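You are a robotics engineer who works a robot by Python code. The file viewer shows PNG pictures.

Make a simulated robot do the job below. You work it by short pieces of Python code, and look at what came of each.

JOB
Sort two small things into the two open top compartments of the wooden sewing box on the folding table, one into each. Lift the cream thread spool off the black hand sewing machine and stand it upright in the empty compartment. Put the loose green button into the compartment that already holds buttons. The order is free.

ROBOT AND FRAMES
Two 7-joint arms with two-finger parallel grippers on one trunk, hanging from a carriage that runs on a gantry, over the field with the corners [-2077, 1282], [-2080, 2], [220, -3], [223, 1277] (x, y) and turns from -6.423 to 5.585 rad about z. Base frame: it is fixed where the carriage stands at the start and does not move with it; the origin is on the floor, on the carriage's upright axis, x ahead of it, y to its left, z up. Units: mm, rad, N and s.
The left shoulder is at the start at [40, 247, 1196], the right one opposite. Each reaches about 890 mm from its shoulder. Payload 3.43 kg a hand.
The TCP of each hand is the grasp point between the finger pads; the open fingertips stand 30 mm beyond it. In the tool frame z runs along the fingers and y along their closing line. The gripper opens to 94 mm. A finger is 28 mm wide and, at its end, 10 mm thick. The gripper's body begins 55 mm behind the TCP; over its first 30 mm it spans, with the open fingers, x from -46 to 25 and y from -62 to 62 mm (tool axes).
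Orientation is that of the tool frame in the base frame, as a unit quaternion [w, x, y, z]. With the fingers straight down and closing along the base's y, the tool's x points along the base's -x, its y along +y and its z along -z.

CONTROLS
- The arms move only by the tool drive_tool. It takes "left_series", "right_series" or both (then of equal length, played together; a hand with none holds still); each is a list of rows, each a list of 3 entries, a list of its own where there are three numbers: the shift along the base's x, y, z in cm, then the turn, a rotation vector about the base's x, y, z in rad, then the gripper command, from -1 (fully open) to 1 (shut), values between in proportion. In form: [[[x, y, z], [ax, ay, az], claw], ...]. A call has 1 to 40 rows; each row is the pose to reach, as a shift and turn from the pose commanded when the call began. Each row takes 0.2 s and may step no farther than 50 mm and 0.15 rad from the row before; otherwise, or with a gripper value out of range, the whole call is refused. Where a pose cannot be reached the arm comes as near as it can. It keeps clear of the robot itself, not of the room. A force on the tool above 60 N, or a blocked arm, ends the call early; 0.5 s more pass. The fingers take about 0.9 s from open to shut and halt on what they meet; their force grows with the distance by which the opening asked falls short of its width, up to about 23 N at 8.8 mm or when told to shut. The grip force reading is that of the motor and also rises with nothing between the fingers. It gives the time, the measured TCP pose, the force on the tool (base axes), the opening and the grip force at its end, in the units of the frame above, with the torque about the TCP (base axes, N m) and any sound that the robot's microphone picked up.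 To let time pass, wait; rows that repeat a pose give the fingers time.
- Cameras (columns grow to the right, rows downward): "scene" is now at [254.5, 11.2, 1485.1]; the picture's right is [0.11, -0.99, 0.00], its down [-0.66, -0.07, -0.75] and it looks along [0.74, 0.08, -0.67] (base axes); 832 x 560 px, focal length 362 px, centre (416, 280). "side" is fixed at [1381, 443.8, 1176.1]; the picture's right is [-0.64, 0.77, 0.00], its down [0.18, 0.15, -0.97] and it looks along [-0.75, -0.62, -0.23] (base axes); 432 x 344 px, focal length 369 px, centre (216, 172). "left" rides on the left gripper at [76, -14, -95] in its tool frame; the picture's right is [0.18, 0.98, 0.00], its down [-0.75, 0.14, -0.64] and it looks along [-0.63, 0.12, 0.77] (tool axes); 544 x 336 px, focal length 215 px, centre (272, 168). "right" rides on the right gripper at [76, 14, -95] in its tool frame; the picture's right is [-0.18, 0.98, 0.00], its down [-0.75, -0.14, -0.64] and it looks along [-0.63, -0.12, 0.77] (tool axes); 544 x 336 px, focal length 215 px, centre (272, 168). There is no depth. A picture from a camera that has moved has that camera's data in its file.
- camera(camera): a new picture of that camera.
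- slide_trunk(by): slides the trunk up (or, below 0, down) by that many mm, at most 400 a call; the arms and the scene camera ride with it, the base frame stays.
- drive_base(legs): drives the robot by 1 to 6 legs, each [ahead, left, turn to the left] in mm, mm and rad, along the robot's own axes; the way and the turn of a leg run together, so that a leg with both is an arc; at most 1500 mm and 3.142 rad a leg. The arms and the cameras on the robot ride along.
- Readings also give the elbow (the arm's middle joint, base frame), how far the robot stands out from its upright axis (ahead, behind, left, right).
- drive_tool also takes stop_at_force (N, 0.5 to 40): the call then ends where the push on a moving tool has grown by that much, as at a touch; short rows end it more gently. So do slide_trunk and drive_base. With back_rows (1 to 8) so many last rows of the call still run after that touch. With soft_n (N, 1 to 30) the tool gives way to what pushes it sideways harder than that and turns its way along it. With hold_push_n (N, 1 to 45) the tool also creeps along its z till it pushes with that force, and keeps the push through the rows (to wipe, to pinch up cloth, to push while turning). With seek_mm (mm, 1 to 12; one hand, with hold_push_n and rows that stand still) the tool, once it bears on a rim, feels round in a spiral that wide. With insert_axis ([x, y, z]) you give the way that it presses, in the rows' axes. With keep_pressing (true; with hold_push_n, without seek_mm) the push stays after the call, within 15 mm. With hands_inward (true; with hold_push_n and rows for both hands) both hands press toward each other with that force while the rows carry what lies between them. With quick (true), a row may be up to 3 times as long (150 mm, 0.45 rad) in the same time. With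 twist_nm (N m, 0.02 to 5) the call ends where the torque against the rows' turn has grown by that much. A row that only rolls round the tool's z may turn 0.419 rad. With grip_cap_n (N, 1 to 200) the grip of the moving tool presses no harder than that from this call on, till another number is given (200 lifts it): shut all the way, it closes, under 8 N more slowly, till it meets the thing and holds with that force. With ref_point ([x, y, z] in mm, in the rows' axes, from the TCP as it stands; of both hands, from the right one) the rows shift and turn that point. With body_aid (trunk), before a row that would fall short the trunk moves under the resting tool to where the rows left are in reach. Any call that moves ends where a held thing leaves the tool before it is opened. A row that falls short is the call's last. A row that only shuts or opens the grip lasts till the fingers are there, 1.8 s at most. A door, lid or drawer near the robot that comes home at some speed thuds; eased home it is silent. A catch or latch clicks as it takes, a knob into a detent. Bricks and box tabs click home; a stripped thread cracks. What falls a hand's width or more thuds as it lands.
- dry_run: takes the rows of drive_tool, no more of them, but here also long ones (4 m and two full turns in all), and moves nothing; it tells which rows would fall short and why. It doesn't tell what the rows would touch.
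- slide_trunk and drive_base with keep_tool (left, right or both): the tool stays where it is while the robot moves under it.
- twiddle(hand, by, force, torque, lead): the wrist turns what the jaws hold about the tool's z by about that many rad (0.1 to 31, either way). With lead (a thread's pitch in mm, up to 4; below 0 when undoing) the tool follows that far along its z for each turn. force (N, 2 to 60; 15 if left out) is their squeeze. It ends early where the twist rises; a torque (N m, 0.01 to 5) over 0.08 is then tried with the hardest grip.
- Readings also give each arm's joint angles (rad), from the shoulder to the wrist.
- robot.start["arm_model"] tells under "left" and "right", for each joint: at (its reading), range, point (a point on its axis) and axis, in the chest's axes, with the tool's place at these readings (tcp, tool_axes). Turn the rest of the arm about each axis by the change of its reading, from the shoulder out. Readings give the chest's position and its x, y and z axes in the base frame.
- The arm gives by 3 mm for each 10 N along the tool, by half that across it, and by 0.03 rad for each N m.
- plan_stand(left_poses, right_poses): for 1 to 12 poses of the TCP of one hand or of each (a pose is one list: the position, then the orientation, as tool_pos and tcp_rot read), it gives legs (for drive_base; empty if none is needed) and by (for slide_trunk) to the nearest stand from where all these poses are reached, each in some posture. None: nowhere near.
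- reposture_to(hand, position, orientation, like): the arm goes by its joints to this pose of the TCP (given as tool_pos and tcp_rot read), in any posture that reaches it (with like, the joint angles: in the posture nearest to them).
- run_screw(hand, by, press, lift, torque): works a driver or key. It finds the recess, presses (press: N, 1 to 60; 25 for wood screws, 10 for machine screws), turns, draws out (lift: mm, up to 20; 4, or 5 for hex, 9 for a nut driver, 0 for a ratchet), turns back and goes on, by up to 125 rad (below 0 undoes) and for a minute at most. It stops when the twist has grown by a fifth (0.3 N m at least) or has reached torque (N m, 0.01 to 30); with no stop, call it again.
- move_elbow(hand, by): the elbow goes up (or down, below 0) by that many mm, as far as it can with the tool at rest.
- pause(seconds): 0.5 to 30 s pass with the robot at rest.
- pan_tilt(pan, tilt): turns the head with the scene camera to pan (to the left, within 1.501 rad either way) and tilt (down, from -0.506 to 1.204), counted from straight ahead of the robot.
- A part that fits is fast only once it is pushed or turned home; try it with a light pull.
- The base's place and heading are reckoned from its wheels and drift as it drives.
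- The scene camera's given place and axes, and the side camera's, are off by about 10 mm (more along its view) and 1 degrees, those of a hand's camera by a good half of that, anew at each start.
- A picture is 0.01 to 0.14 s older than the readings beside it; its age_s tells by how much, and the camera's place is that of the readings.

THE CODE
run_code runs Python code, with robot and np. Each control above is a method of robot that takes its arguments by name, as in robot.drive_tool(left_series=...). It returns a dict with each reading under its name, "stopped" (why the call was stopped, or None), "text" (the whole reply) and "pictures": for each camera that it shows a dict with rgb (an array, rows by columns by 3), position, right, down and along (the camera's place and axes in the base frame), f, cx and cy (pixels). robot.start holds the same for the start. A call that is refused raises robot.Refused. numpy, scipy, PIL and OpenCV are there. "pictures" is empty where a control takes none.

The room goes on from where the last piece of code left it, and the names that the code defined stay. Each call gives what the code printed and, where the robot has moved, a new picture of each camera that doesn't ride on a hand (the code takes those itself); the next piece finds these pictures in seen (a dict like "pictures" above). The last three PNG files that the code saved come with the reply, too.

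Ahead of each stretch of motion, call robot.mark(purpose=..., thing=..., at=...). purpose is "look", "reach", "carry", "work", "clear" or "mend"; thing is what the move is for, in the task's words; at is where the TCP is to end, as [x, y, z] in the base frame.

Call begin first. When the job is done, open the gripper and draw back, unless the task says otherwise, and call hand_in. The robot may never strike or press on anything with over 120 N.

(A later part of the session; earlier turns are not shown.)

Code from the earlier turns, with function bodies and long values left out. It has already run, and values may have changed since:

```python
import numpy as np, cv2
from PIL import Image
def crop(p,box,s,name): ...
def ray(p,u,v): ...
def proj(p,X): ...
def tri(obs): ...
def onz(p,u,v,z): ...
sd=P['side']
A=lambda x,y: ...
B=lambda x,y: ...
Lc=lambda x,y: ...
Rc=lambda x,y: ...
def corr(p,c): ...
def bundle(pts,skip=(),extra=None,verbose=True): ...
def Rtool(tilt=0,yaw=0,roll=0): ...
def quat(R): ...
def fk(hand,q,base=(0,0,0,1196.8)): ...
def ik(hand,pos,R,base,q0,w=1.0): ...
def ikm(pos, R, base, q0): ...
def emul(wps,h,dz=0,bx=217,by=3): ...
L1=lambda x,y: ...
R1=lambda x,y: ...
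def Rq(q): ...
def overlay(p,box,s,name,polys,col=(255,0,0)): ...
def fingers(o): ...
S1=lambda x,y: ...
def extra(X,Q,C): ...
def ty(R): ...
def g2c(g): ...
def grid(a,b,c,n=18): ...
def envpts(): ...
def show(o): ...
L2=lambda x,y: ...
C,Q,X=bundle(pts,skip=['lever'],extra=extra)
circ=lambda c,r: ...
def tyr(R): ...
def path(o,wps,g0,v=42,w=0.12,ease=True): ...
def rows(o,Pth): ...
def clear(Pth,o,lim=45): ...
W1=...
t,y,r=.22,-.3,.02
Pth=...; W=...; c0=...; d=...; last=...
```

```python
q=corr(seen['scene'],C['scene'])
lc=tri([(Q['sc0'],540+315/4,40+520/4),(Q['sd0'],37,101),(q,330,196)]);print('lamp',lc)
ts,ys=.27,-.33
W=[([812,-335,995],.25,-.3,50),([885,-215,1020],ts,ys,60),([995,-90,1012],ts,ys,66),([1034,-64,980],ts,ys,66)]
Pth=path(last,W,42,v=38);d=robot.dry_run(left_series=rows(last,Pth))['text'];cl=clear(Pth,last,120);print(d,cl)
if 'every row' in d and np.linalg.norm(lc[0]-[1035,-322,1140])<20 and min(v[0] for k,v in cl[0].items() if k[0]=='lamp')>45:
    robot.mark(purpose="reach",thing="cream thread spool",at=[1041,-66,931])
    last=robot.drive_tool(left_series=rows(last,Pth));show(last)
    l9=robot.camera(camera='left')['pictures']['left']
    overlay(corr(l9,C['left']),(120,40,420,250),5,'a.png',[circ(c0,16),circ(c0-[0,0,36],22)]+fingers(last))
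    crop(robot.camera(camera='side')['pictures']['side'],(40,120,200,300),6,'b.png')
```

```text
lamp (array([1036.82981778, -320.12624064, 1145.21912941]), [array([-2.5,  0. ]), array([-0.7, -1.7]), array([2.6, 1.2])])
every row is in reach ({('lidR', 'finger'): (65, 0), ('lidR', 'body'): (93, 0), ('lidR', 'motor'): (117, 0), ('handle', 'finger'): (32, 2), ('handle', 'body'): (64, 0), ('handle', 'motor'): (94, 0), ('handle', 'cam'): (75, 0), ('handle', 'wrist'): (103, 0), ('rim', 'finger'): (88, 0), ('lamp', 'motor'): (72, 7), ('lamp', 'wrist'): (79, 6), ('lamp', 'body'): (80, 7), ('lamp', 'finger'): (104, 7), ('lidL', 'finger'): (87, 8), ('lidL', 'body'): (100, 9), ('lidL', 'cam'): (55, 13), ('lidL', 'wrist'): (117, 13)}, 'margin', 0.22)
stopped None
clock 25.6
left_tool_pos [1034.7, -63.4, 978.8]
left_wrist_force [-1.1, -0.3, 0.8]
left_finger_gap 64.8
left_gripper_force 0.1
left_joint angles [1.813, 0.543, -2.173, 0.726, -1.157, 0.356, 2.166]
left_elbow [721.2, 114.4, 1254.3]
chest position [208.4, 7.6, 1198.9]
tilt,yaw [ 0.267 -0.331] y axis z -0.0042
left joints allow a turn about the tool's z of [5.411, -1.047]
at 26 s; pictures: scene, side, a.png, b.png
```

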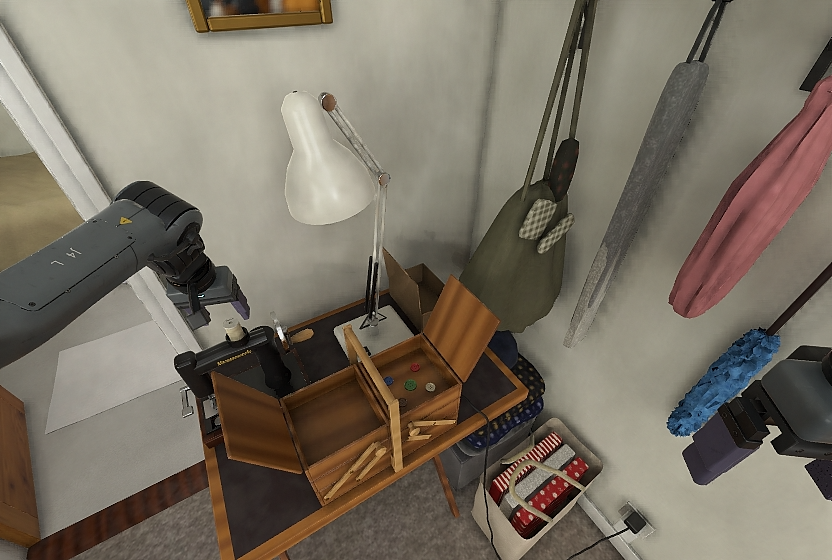

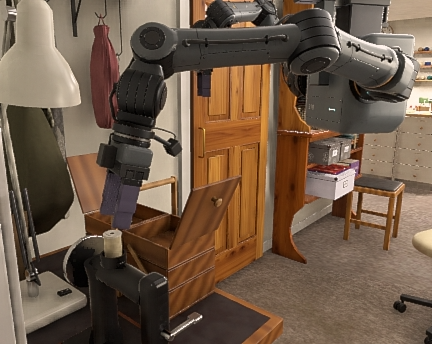

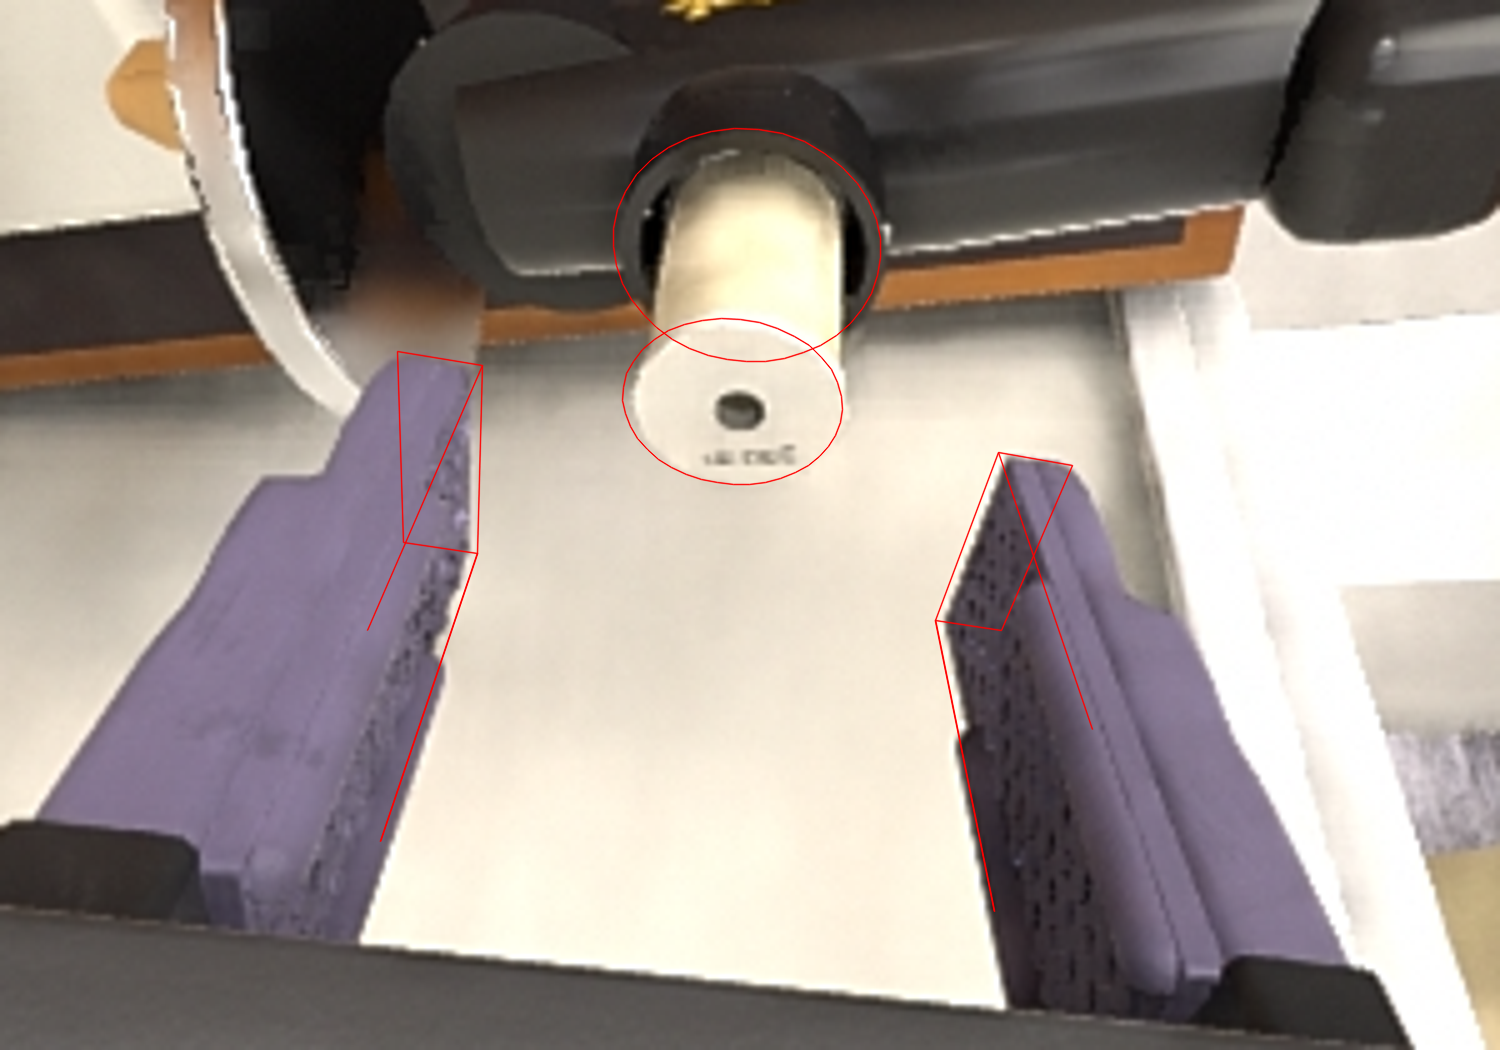

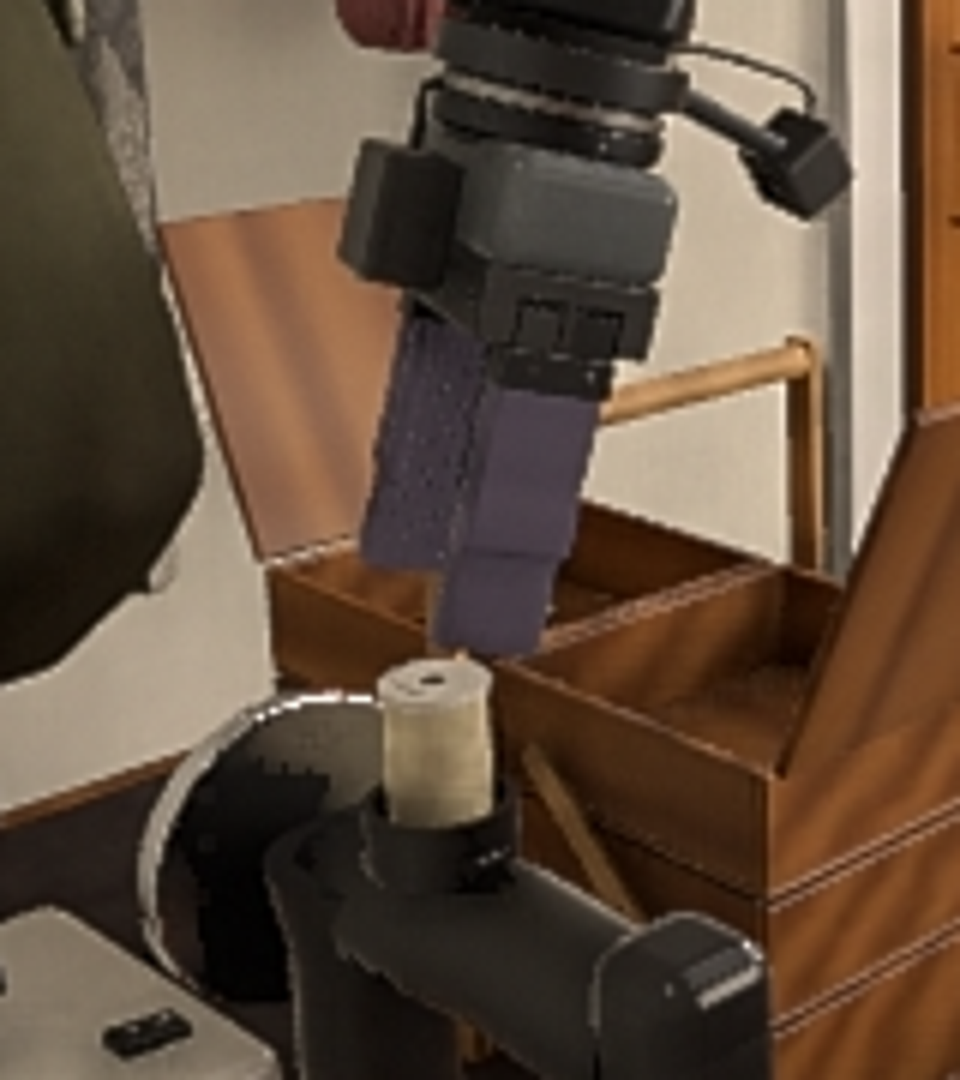

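```python
q9=corr(l9,C['left'])
c1,e=tri([(q9,120+740/5,40+410/5),(Q['sd0'],85+436/16,220+213/16)]);print(c1,e)
Pth=path(last,[([1040,-65,950],ts,ys,58),([1042.3,-65.6,929.5],ts,ys,54)],65,v=20)
last=robot.drive_tool(left_series=rows(last,Pth));show(last)
l10=robot.camera(camera='left')['pictures']['left']
overlay(corr(l10,C['left']),(120,40,420,250),5,'a.png',[circ(c1,15.5),circ(c1-[0,0,36],22)]+fingers(last))
crop(robot.camera(camera='side')['pictures']['side'],(70,190,170,290),10,'b.png')
```

```text
[1046.24274893  -66.73584014  927.80779945] [array([-0.2,  0.3]), array([0.1, 0.1])]
stopped None
clock 27.0
left_tool_pos [1042.9, -66.6, 929.6]
left_wrist_force [0.2, 0.5, 0.5]
left_finger_gap 55.0
left_gripper_force 0.1
left_joint angles [1.696, 0.483, -2.183, 0.593, -1.084, 0.379, 2.15]
left_elbow [718.0, 90.0, 1221.4]
chest position [208.4, 7.5, 1198.8]
tilt,yaw [ 0.267 -0.33 ] y axis z 0.0059
left joints allow a turn about the tool's z of [5.411, -1.571]
at 27 s; pictures: scene, side, a.png, b.png
```

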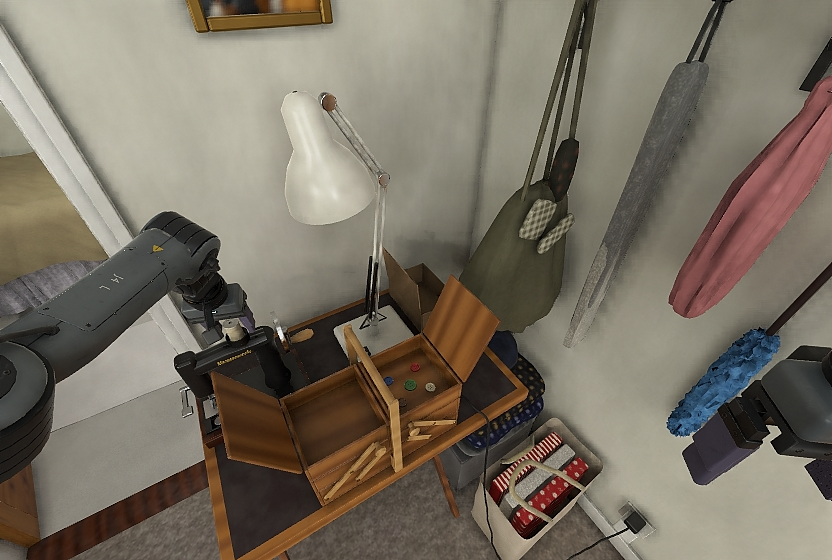

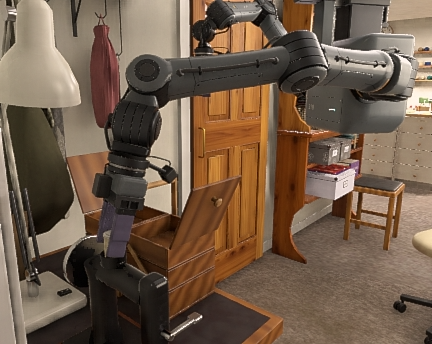

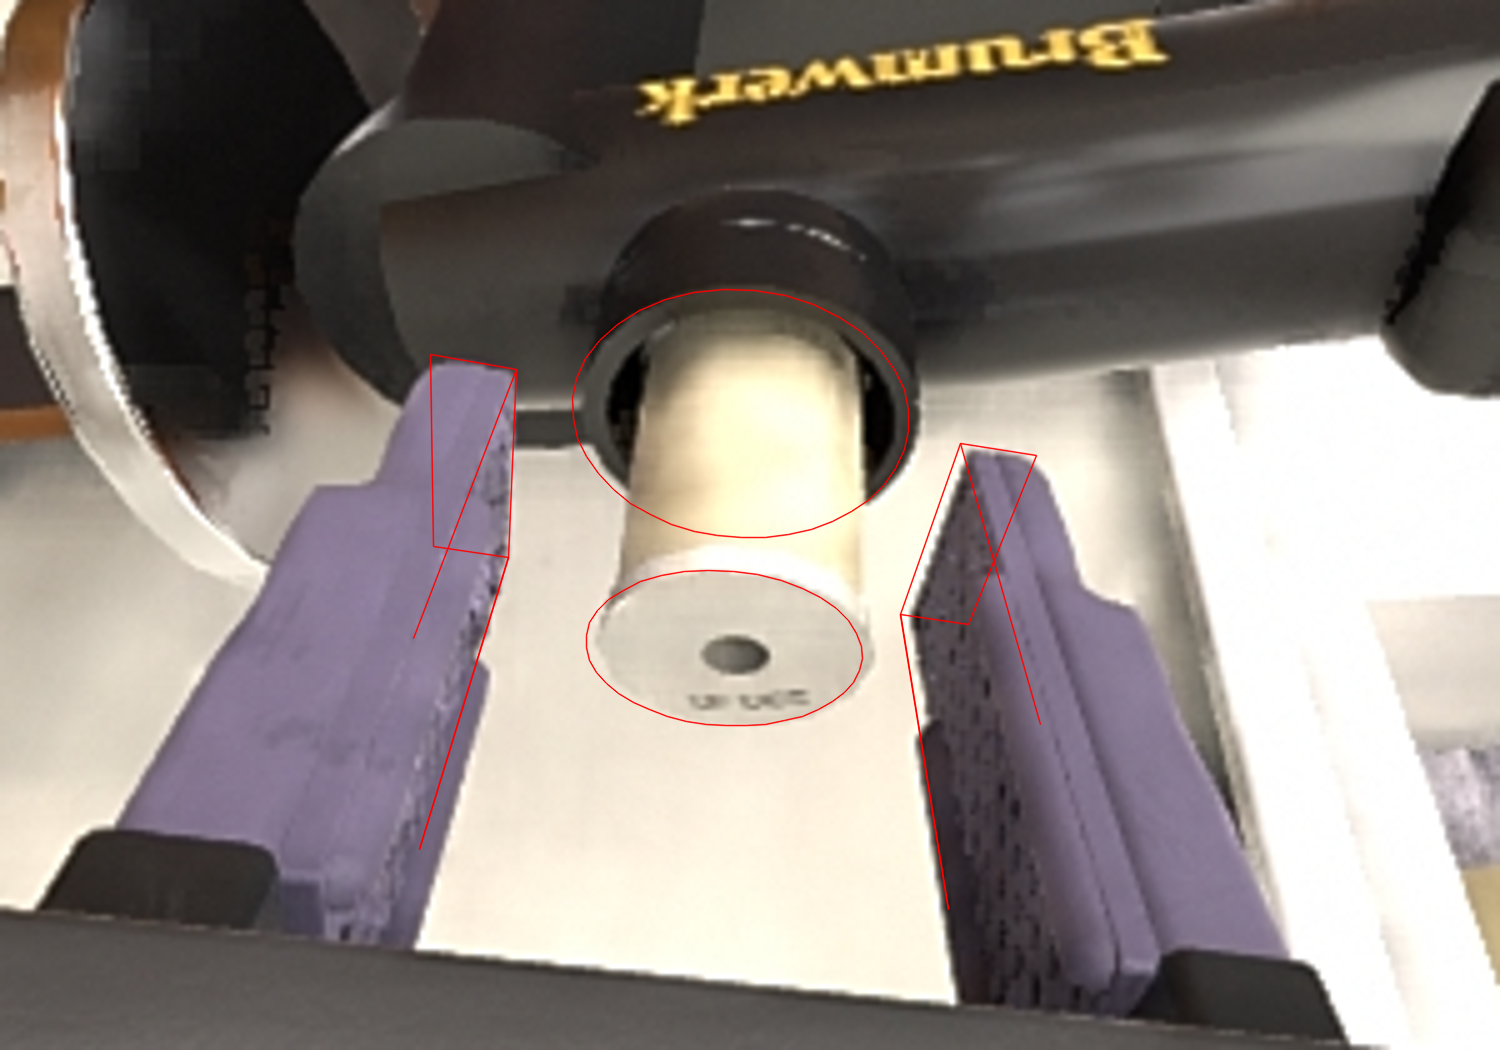

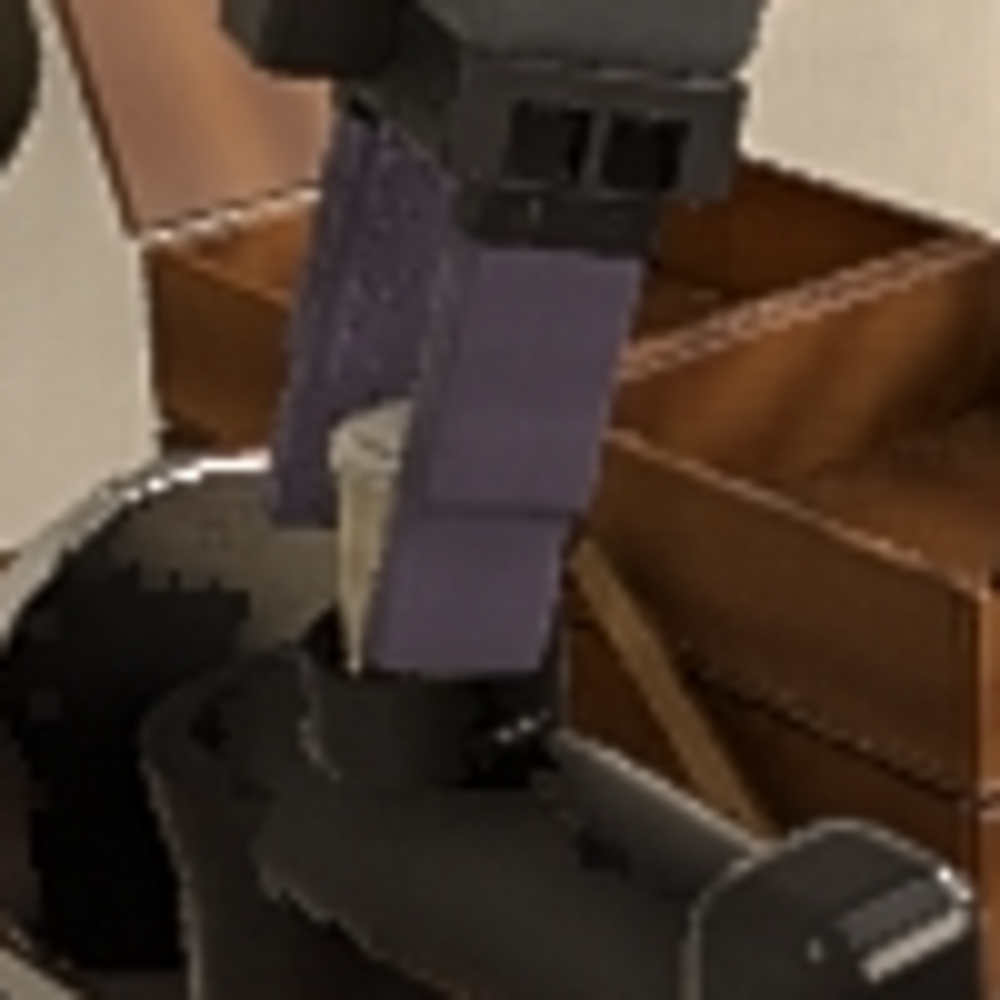

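```python
last=robot.drive_tool(left_series=[[[0.03,0.1,0],[0,0,0],g2c(42)],[[0.03,0.1,0],[0,0,0],1]],grip_cap_n=12);show(last)
l11=robot.camera(camera='left')['pictures']['left'];crop(l11,(120,40,420,250),4,'a.png')
stg=last
if 26<last['left_finger_gap']<34 and np.linalg.norm(last['left_wrist_force'])<5:
    robot.mark(purpose="carry",thing="cream thread spool",at=[806,-178,838])
    last=robot.drive_tool(left_series=[[[0,0,z],[0,0,0],1] for z in (0.5,1.5,3.0,4.5,5.5)]);show(last)
    l12=robot.camera(camera='left')['pictures']['left'];crop(l12,(120,40,420,250),4,'b.png')
    sd12=robot.camera(camera='side')['pictures']['side']
    ct=c1+np.array(last['left_tool_pos'])-stg['left_tool_pos']
    overlay(corr(sd12,C['side']),(70,170,170,270),10,'c.png',[circ(ct,15.5),circ(ct-[0,0,48],15.5)])
```

```text
stopped None
clock 28.8
left_tool_pos [1044.7, -67.0, 928.4]
left_wrist_force [0.1, -0.7, 0.3]
left_finger_gap 29.2
left_gripper_force 11.4
left_joint angles [1.695, 0.485, -2.183, 0.592, -1.082, 0.38, 2.149]
left_elbow [718.0, 90.0, 1221.4]
chest position [208.4, 7.6, 1198.8]
tilt,yaw [ 0.27  -0.328] y axis z 0.004
left joints allow a turn about the tool's z of [5.411, -1.571]
stopped None
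clock 30.3
left_tool_pos [1043.5, -65.1, 984.0]
left_wrist_force [-0.3, 0.1, -0.8]
left_finger_gap 29.2
left_gripper_force 11.0
left_joint angles [1.785, 0.478, -2.183, 0.585, -1.18, 0.405, 2.101]
left_elbow [715.5, 92.0, 1248.1]
chest position [208.4, 7.5, 1198.8]
tilt,yaw [ 0.267 -0.329] y axis z 0.0078
left joints allow a turn about the tool's z of [5.411, -1.222]
at 30 s; pictures: scene, side, a.png, b.png, c.png
```

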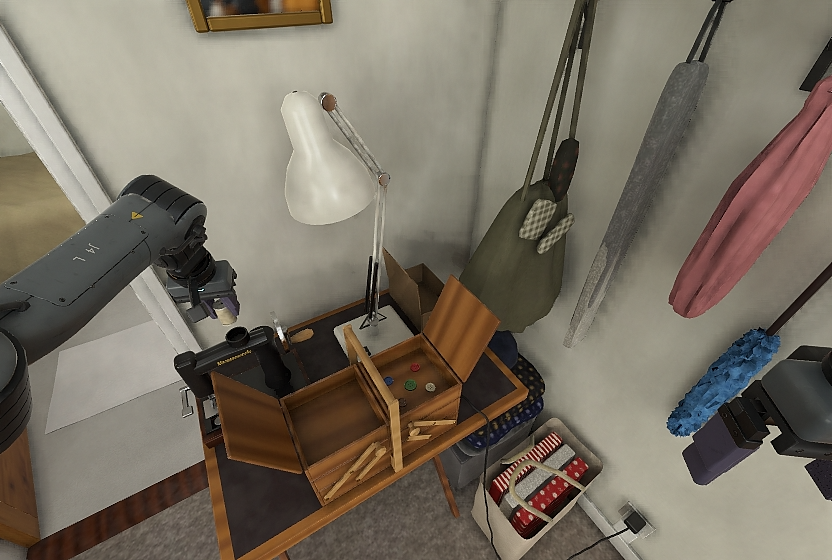

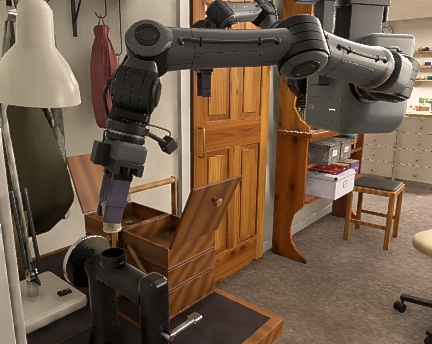

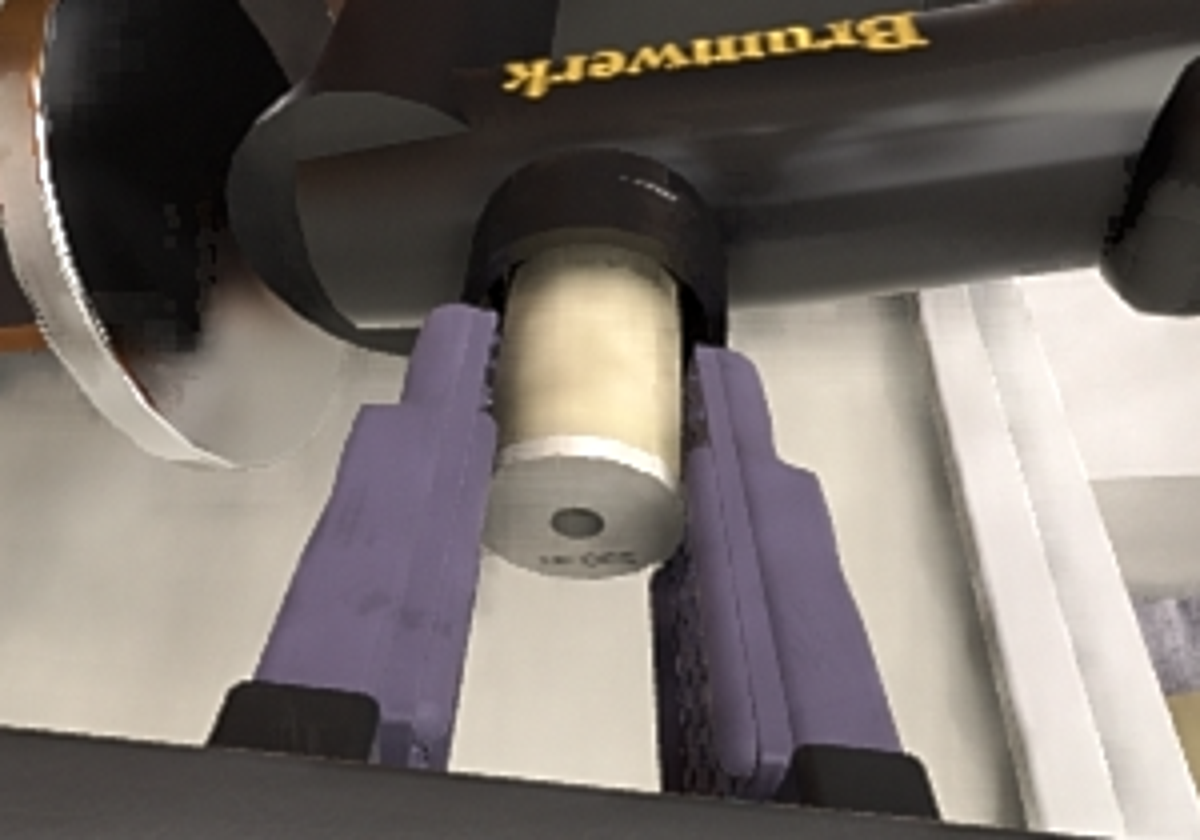

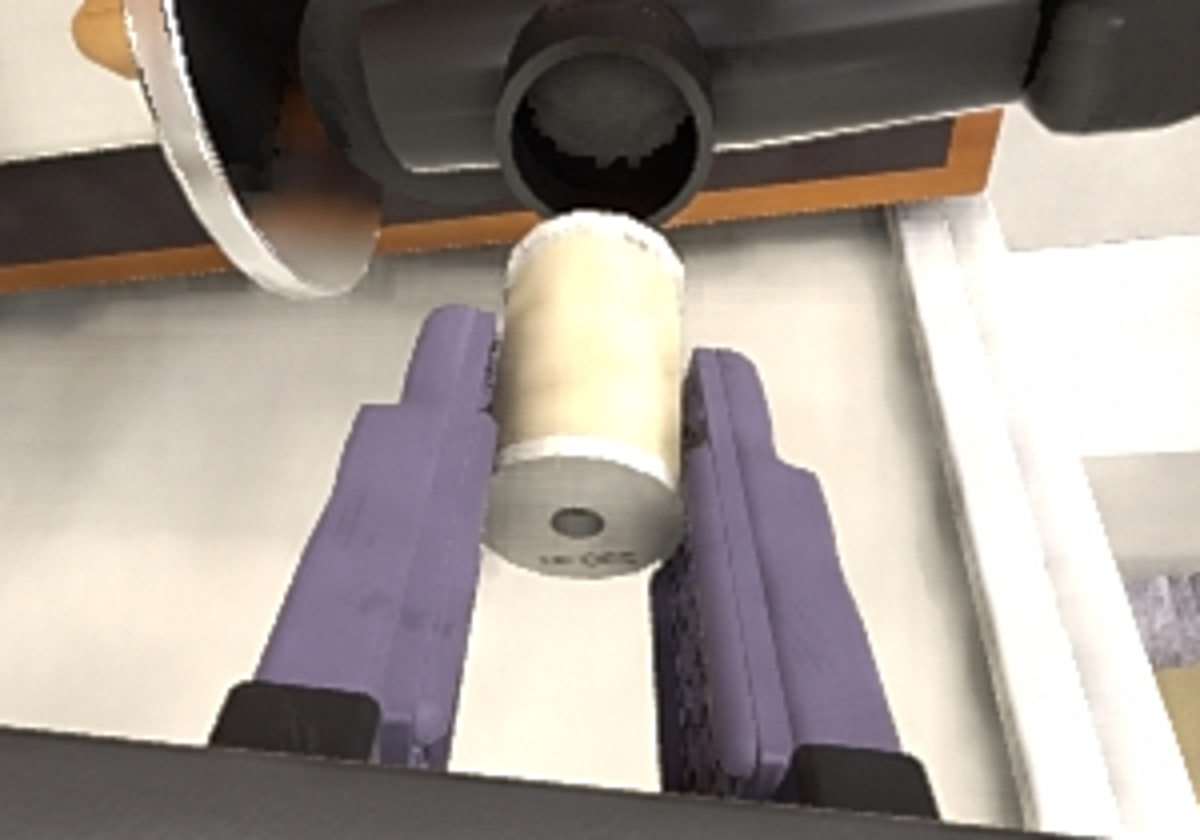

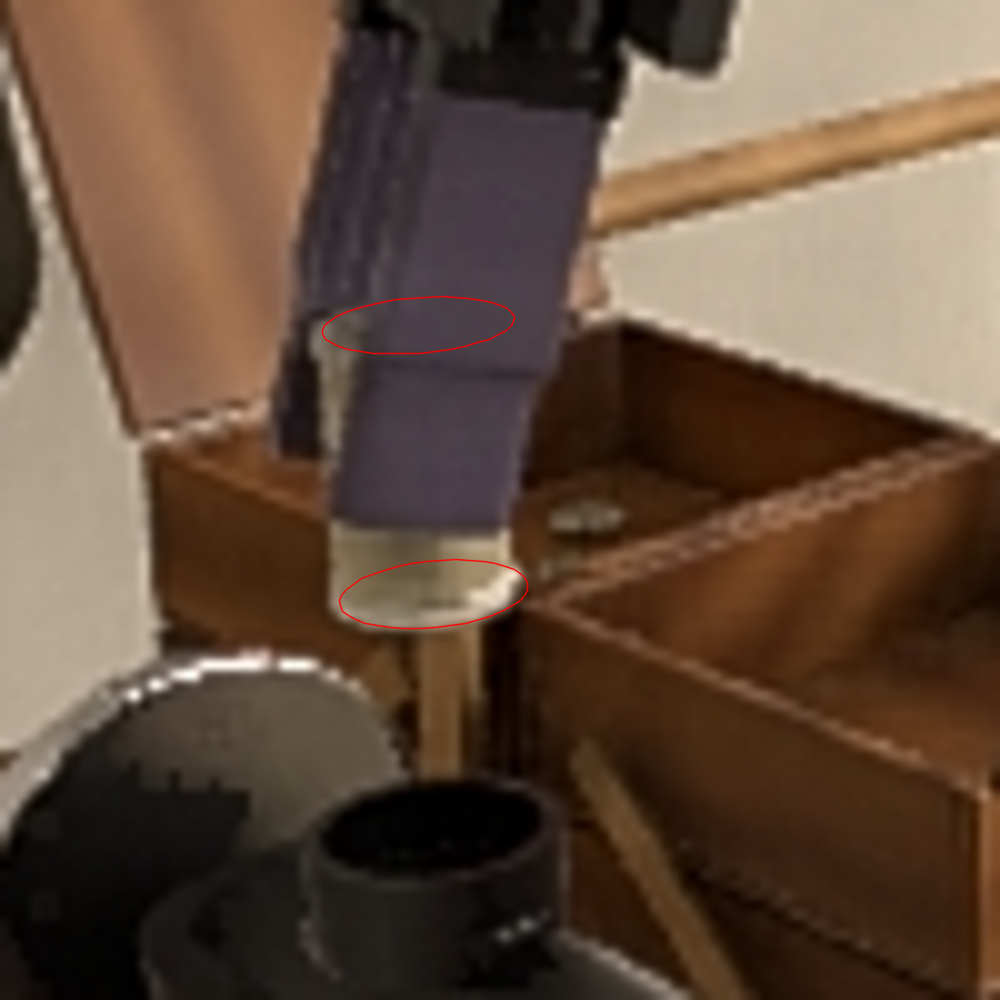

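```python
W=[([995,-115,992],ts,ys,0),([900,-172,975],ts,ys,0),([822,-179,925],ts,-.35,0),([806,-179,880],ts,-.35,0),([806,-179,845],ts,-.35,0)]
Pth=path(last,W,0,v=34);d=robot.dry_run(left_series=rows(last,Pth))['text'];cl=clear(Pth,last,70);print(d,cl)
if 'every row' in d and min(v[0] for v in cl[0].values())>18:
    last=robot.drive_tool(left_series=rows(last,Pth));show(last)
    if not last['stopped'] and np.linalg.norm(last['left_wrist_force'])<3:
        last=robot.drive_tool(left_series=[[[0,0,-0.2*i],[0,0,0],1] for i in range(1,9)],stop_at_force=2.5);show(last)
    l13=robot.camera(camera='left')['pictures']['left'];crop(l13,(0,0,544,336),3,'a.png')
    crop(robot.camera(camera='side')['pictures']['side'],(90,130,250,290),6,'b.png')
```

```text
every row is in reach ({('lidL', 'cam'): (57, 12), ('handle', 'finger'): (40, 8), ('lidL', 'finger'): (41, 12), ('handle', 'body'): (22, 11), ('lidL', 'body'): (35, 12), ('handle', 'motor'): (39, 11), ('rim', 'finger'): (38, 12), ('boxside', 'finger'): (46, 12), ('handle', 'cam'): (65, 11), ('handle', 'wrist'): (41, 12), ('rim', 'body'): (56, 12), ('boxside', 'body'): (57, 12), ('lidL', 'motor'): (70, 12), ('lidL', 'wrist'): (65, 12), ('rim', 'cam'): (63, 12)}, 'margin', 0.19)
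stopped None
clock 33.4
left_tool_pos [805.8, -179.2, 845.7]
left_wrist_force [0.2, 0.4, 0.3]
left_finger_gap 29.2
left_gripper_force 11.3
left_joint angles [1.618, 0.562, -1.95, 1.504, -1.129, -0.192, 2.822]
left_elbow [725.3, 112.2, 1198.8]
chest position [207.7, 6.7, 1199.1]
tilt,yaw [ 0.271 -0.35 ] y axis z -0.0092
left joints allow a turn about the tool's z of [6.109, -0.175]
stopped stopped in row 6 (left hand): the force on the tool changed by as much as was asked; the commanded pose now lies on the row's line, as far along as the tool got
clock 35.1
left_tool_pos [805.1, -178.7, 837.1]
left_wrist_force [-0.2, -0.2, 0.0]
left_finger_gap 29.2
left_gripper_force 10.9
left_joint angles [1.599, 0.559, -1.951, 1.491, -1.114, -0.201, 2.813]
left_elbow [723.7, 114.7, 1197.4]
chest position [207.8, 6.7, 1198.9]
tilt,yaw [ 0.271 -0.35 ] y axis z -0.0092
left joints allow a turn about the tool's z of [6.109, -0.175]
stopped in row 6 (left hand) the force on the tool changed by as much as was asked; the commanded pose now lies on the row's line, as far along as the tool got
at 35 s; pictures: scene, side, a.png, b.png
```

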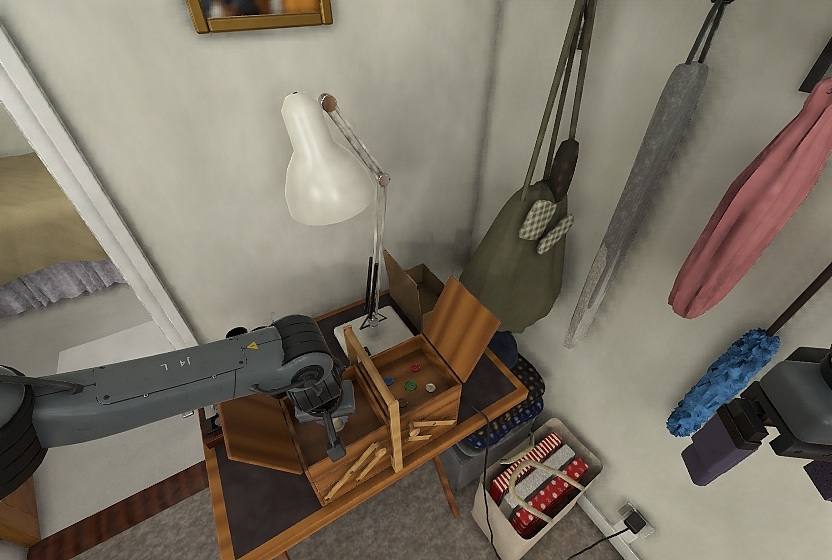

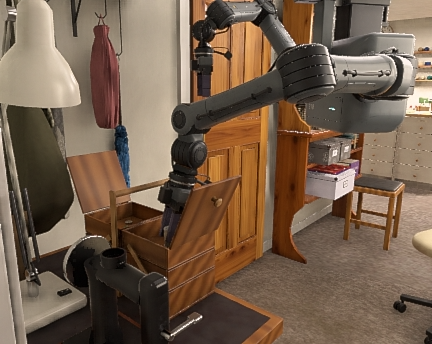

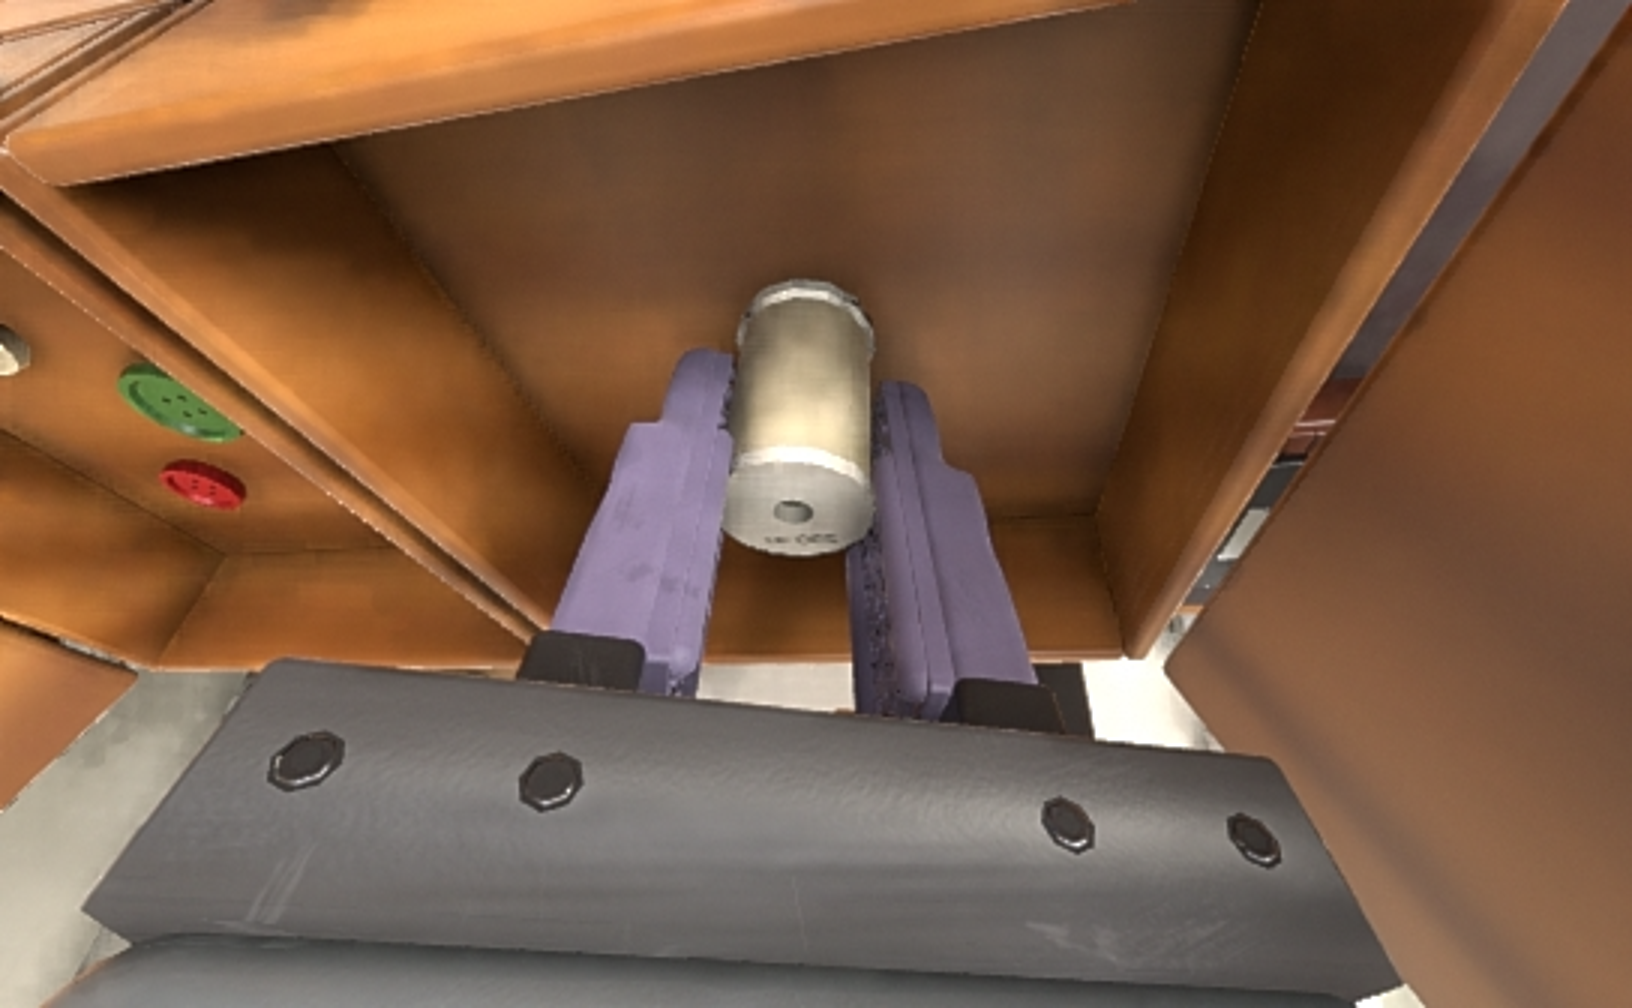

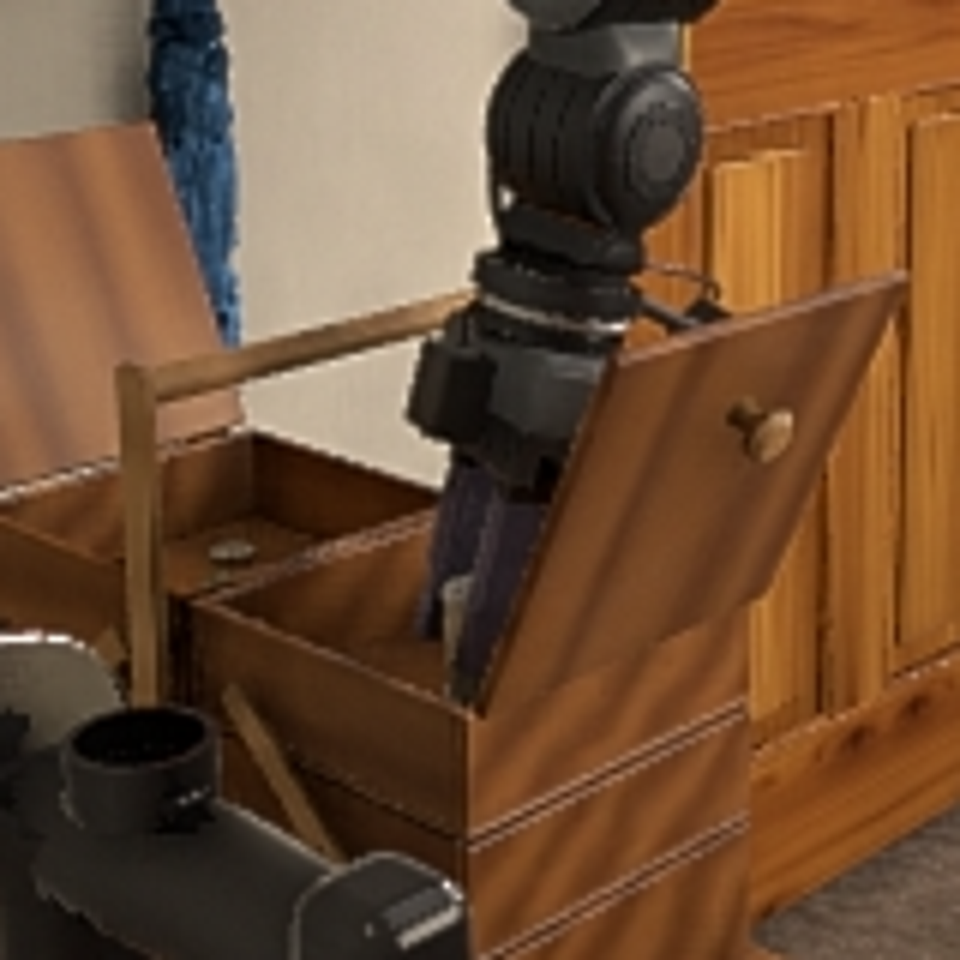

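```python
Pth=path(last,[([805,-178.5,885],ts,-.35,56),([798,-174,970],.25,-.42,60),([780,-175,1080],.18,-.58,94)],56,v=36)
d=robot.dry_run(left_series=rows(last,Pth))['text'];cl=clear(Pth,last,45);print(d,cl)
if 'every row' in d and min(v[0] for v in cl[0].values())>18:
    robot.mark(purpose="clear",thing="cream thread spool",at=[780,-175,1080])
    o=robot.drive_tool(left_series=[[[0,0,0],[0,0,0],g2c(56)]]);show(o)
    if o['left_finger_gap']>48:
        last=robot.drive_tool(left_series=rows(last,Pth));show(last)
    l14=robot.camera(camera='left')['pictures']['left'];crop(l14,(0,0,544,336),3,'a.png')
    sdE=robot.camera(camera='side')['pictures']['side']
    Image.fromarray(np.hstack([sd['rgb'][:,:290],sdE['rgb'][:,:290]])).resize((1740,1032),Image.BICUBIC).save('b.png')
    crop(robot.camera(camera='scene')['pictures']['scene'],(160,260,540,560),4,'c.png')
```

```text
every row is in reach ({('lidL', 'finger'): (29, 0), ('lidL', 'body'): (36, 0), ('handle', 'finger'): (30, 3), ('handle', 'body'): (22, 1), ('handle', 'motor'): (40, 0), ('handle', 'wrist'): (44, 0), ('rim', 'finger'): (26, 0), ('boxside', 'finger'): (34, 0)}, 'margin', 0.17)
stopped None
clock 35.8
left_tool_pos [805.1, -178.7, 837.0]
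left_wrist_force [0.2, -0.4, -0.2]
left_finger_gap 56.3
left_gripper_force 0.1
left_joint angles [1.599, 0.559, -1.953, 1.491, -1.114, -0.201, 2.813]
left_elbow [723.7, 114.7, 1197.4]
chest position [207.7, 6.7, 1198.9]
tilt,yaw [ 0.271 -0.35 ] y axis z -0.0092
left_mean force [0.06, -0.07, 0.64]
right_mean force [-0.12, 0.16, 0.1]
left joints allow a turn about the tool's z of [6.109, -0.175]
stopped None
clock 38.1
left_tool_pos [780.6, -177.6, 1080.8]
left_wrist_force [0.4, 0.6, -0.1]
left_finger_gap 93.8
left_gripper_force 0.0
left_joint angles [2.183, 0.531, -2.061, 1.614, -1.307, 0.34, 2.684]
left_elbow [685.3, 133.6, 1363.7]
chest position [208.1, 6.0, 1199.1]
tilt,yaw [ 0.188 -0.58 ] y axis z 0.0061
left joints allow a turn about the tool's z of [5.76, -0.349]
at 38 s; pictures: scene, side, a.png, b.png, c.png
```

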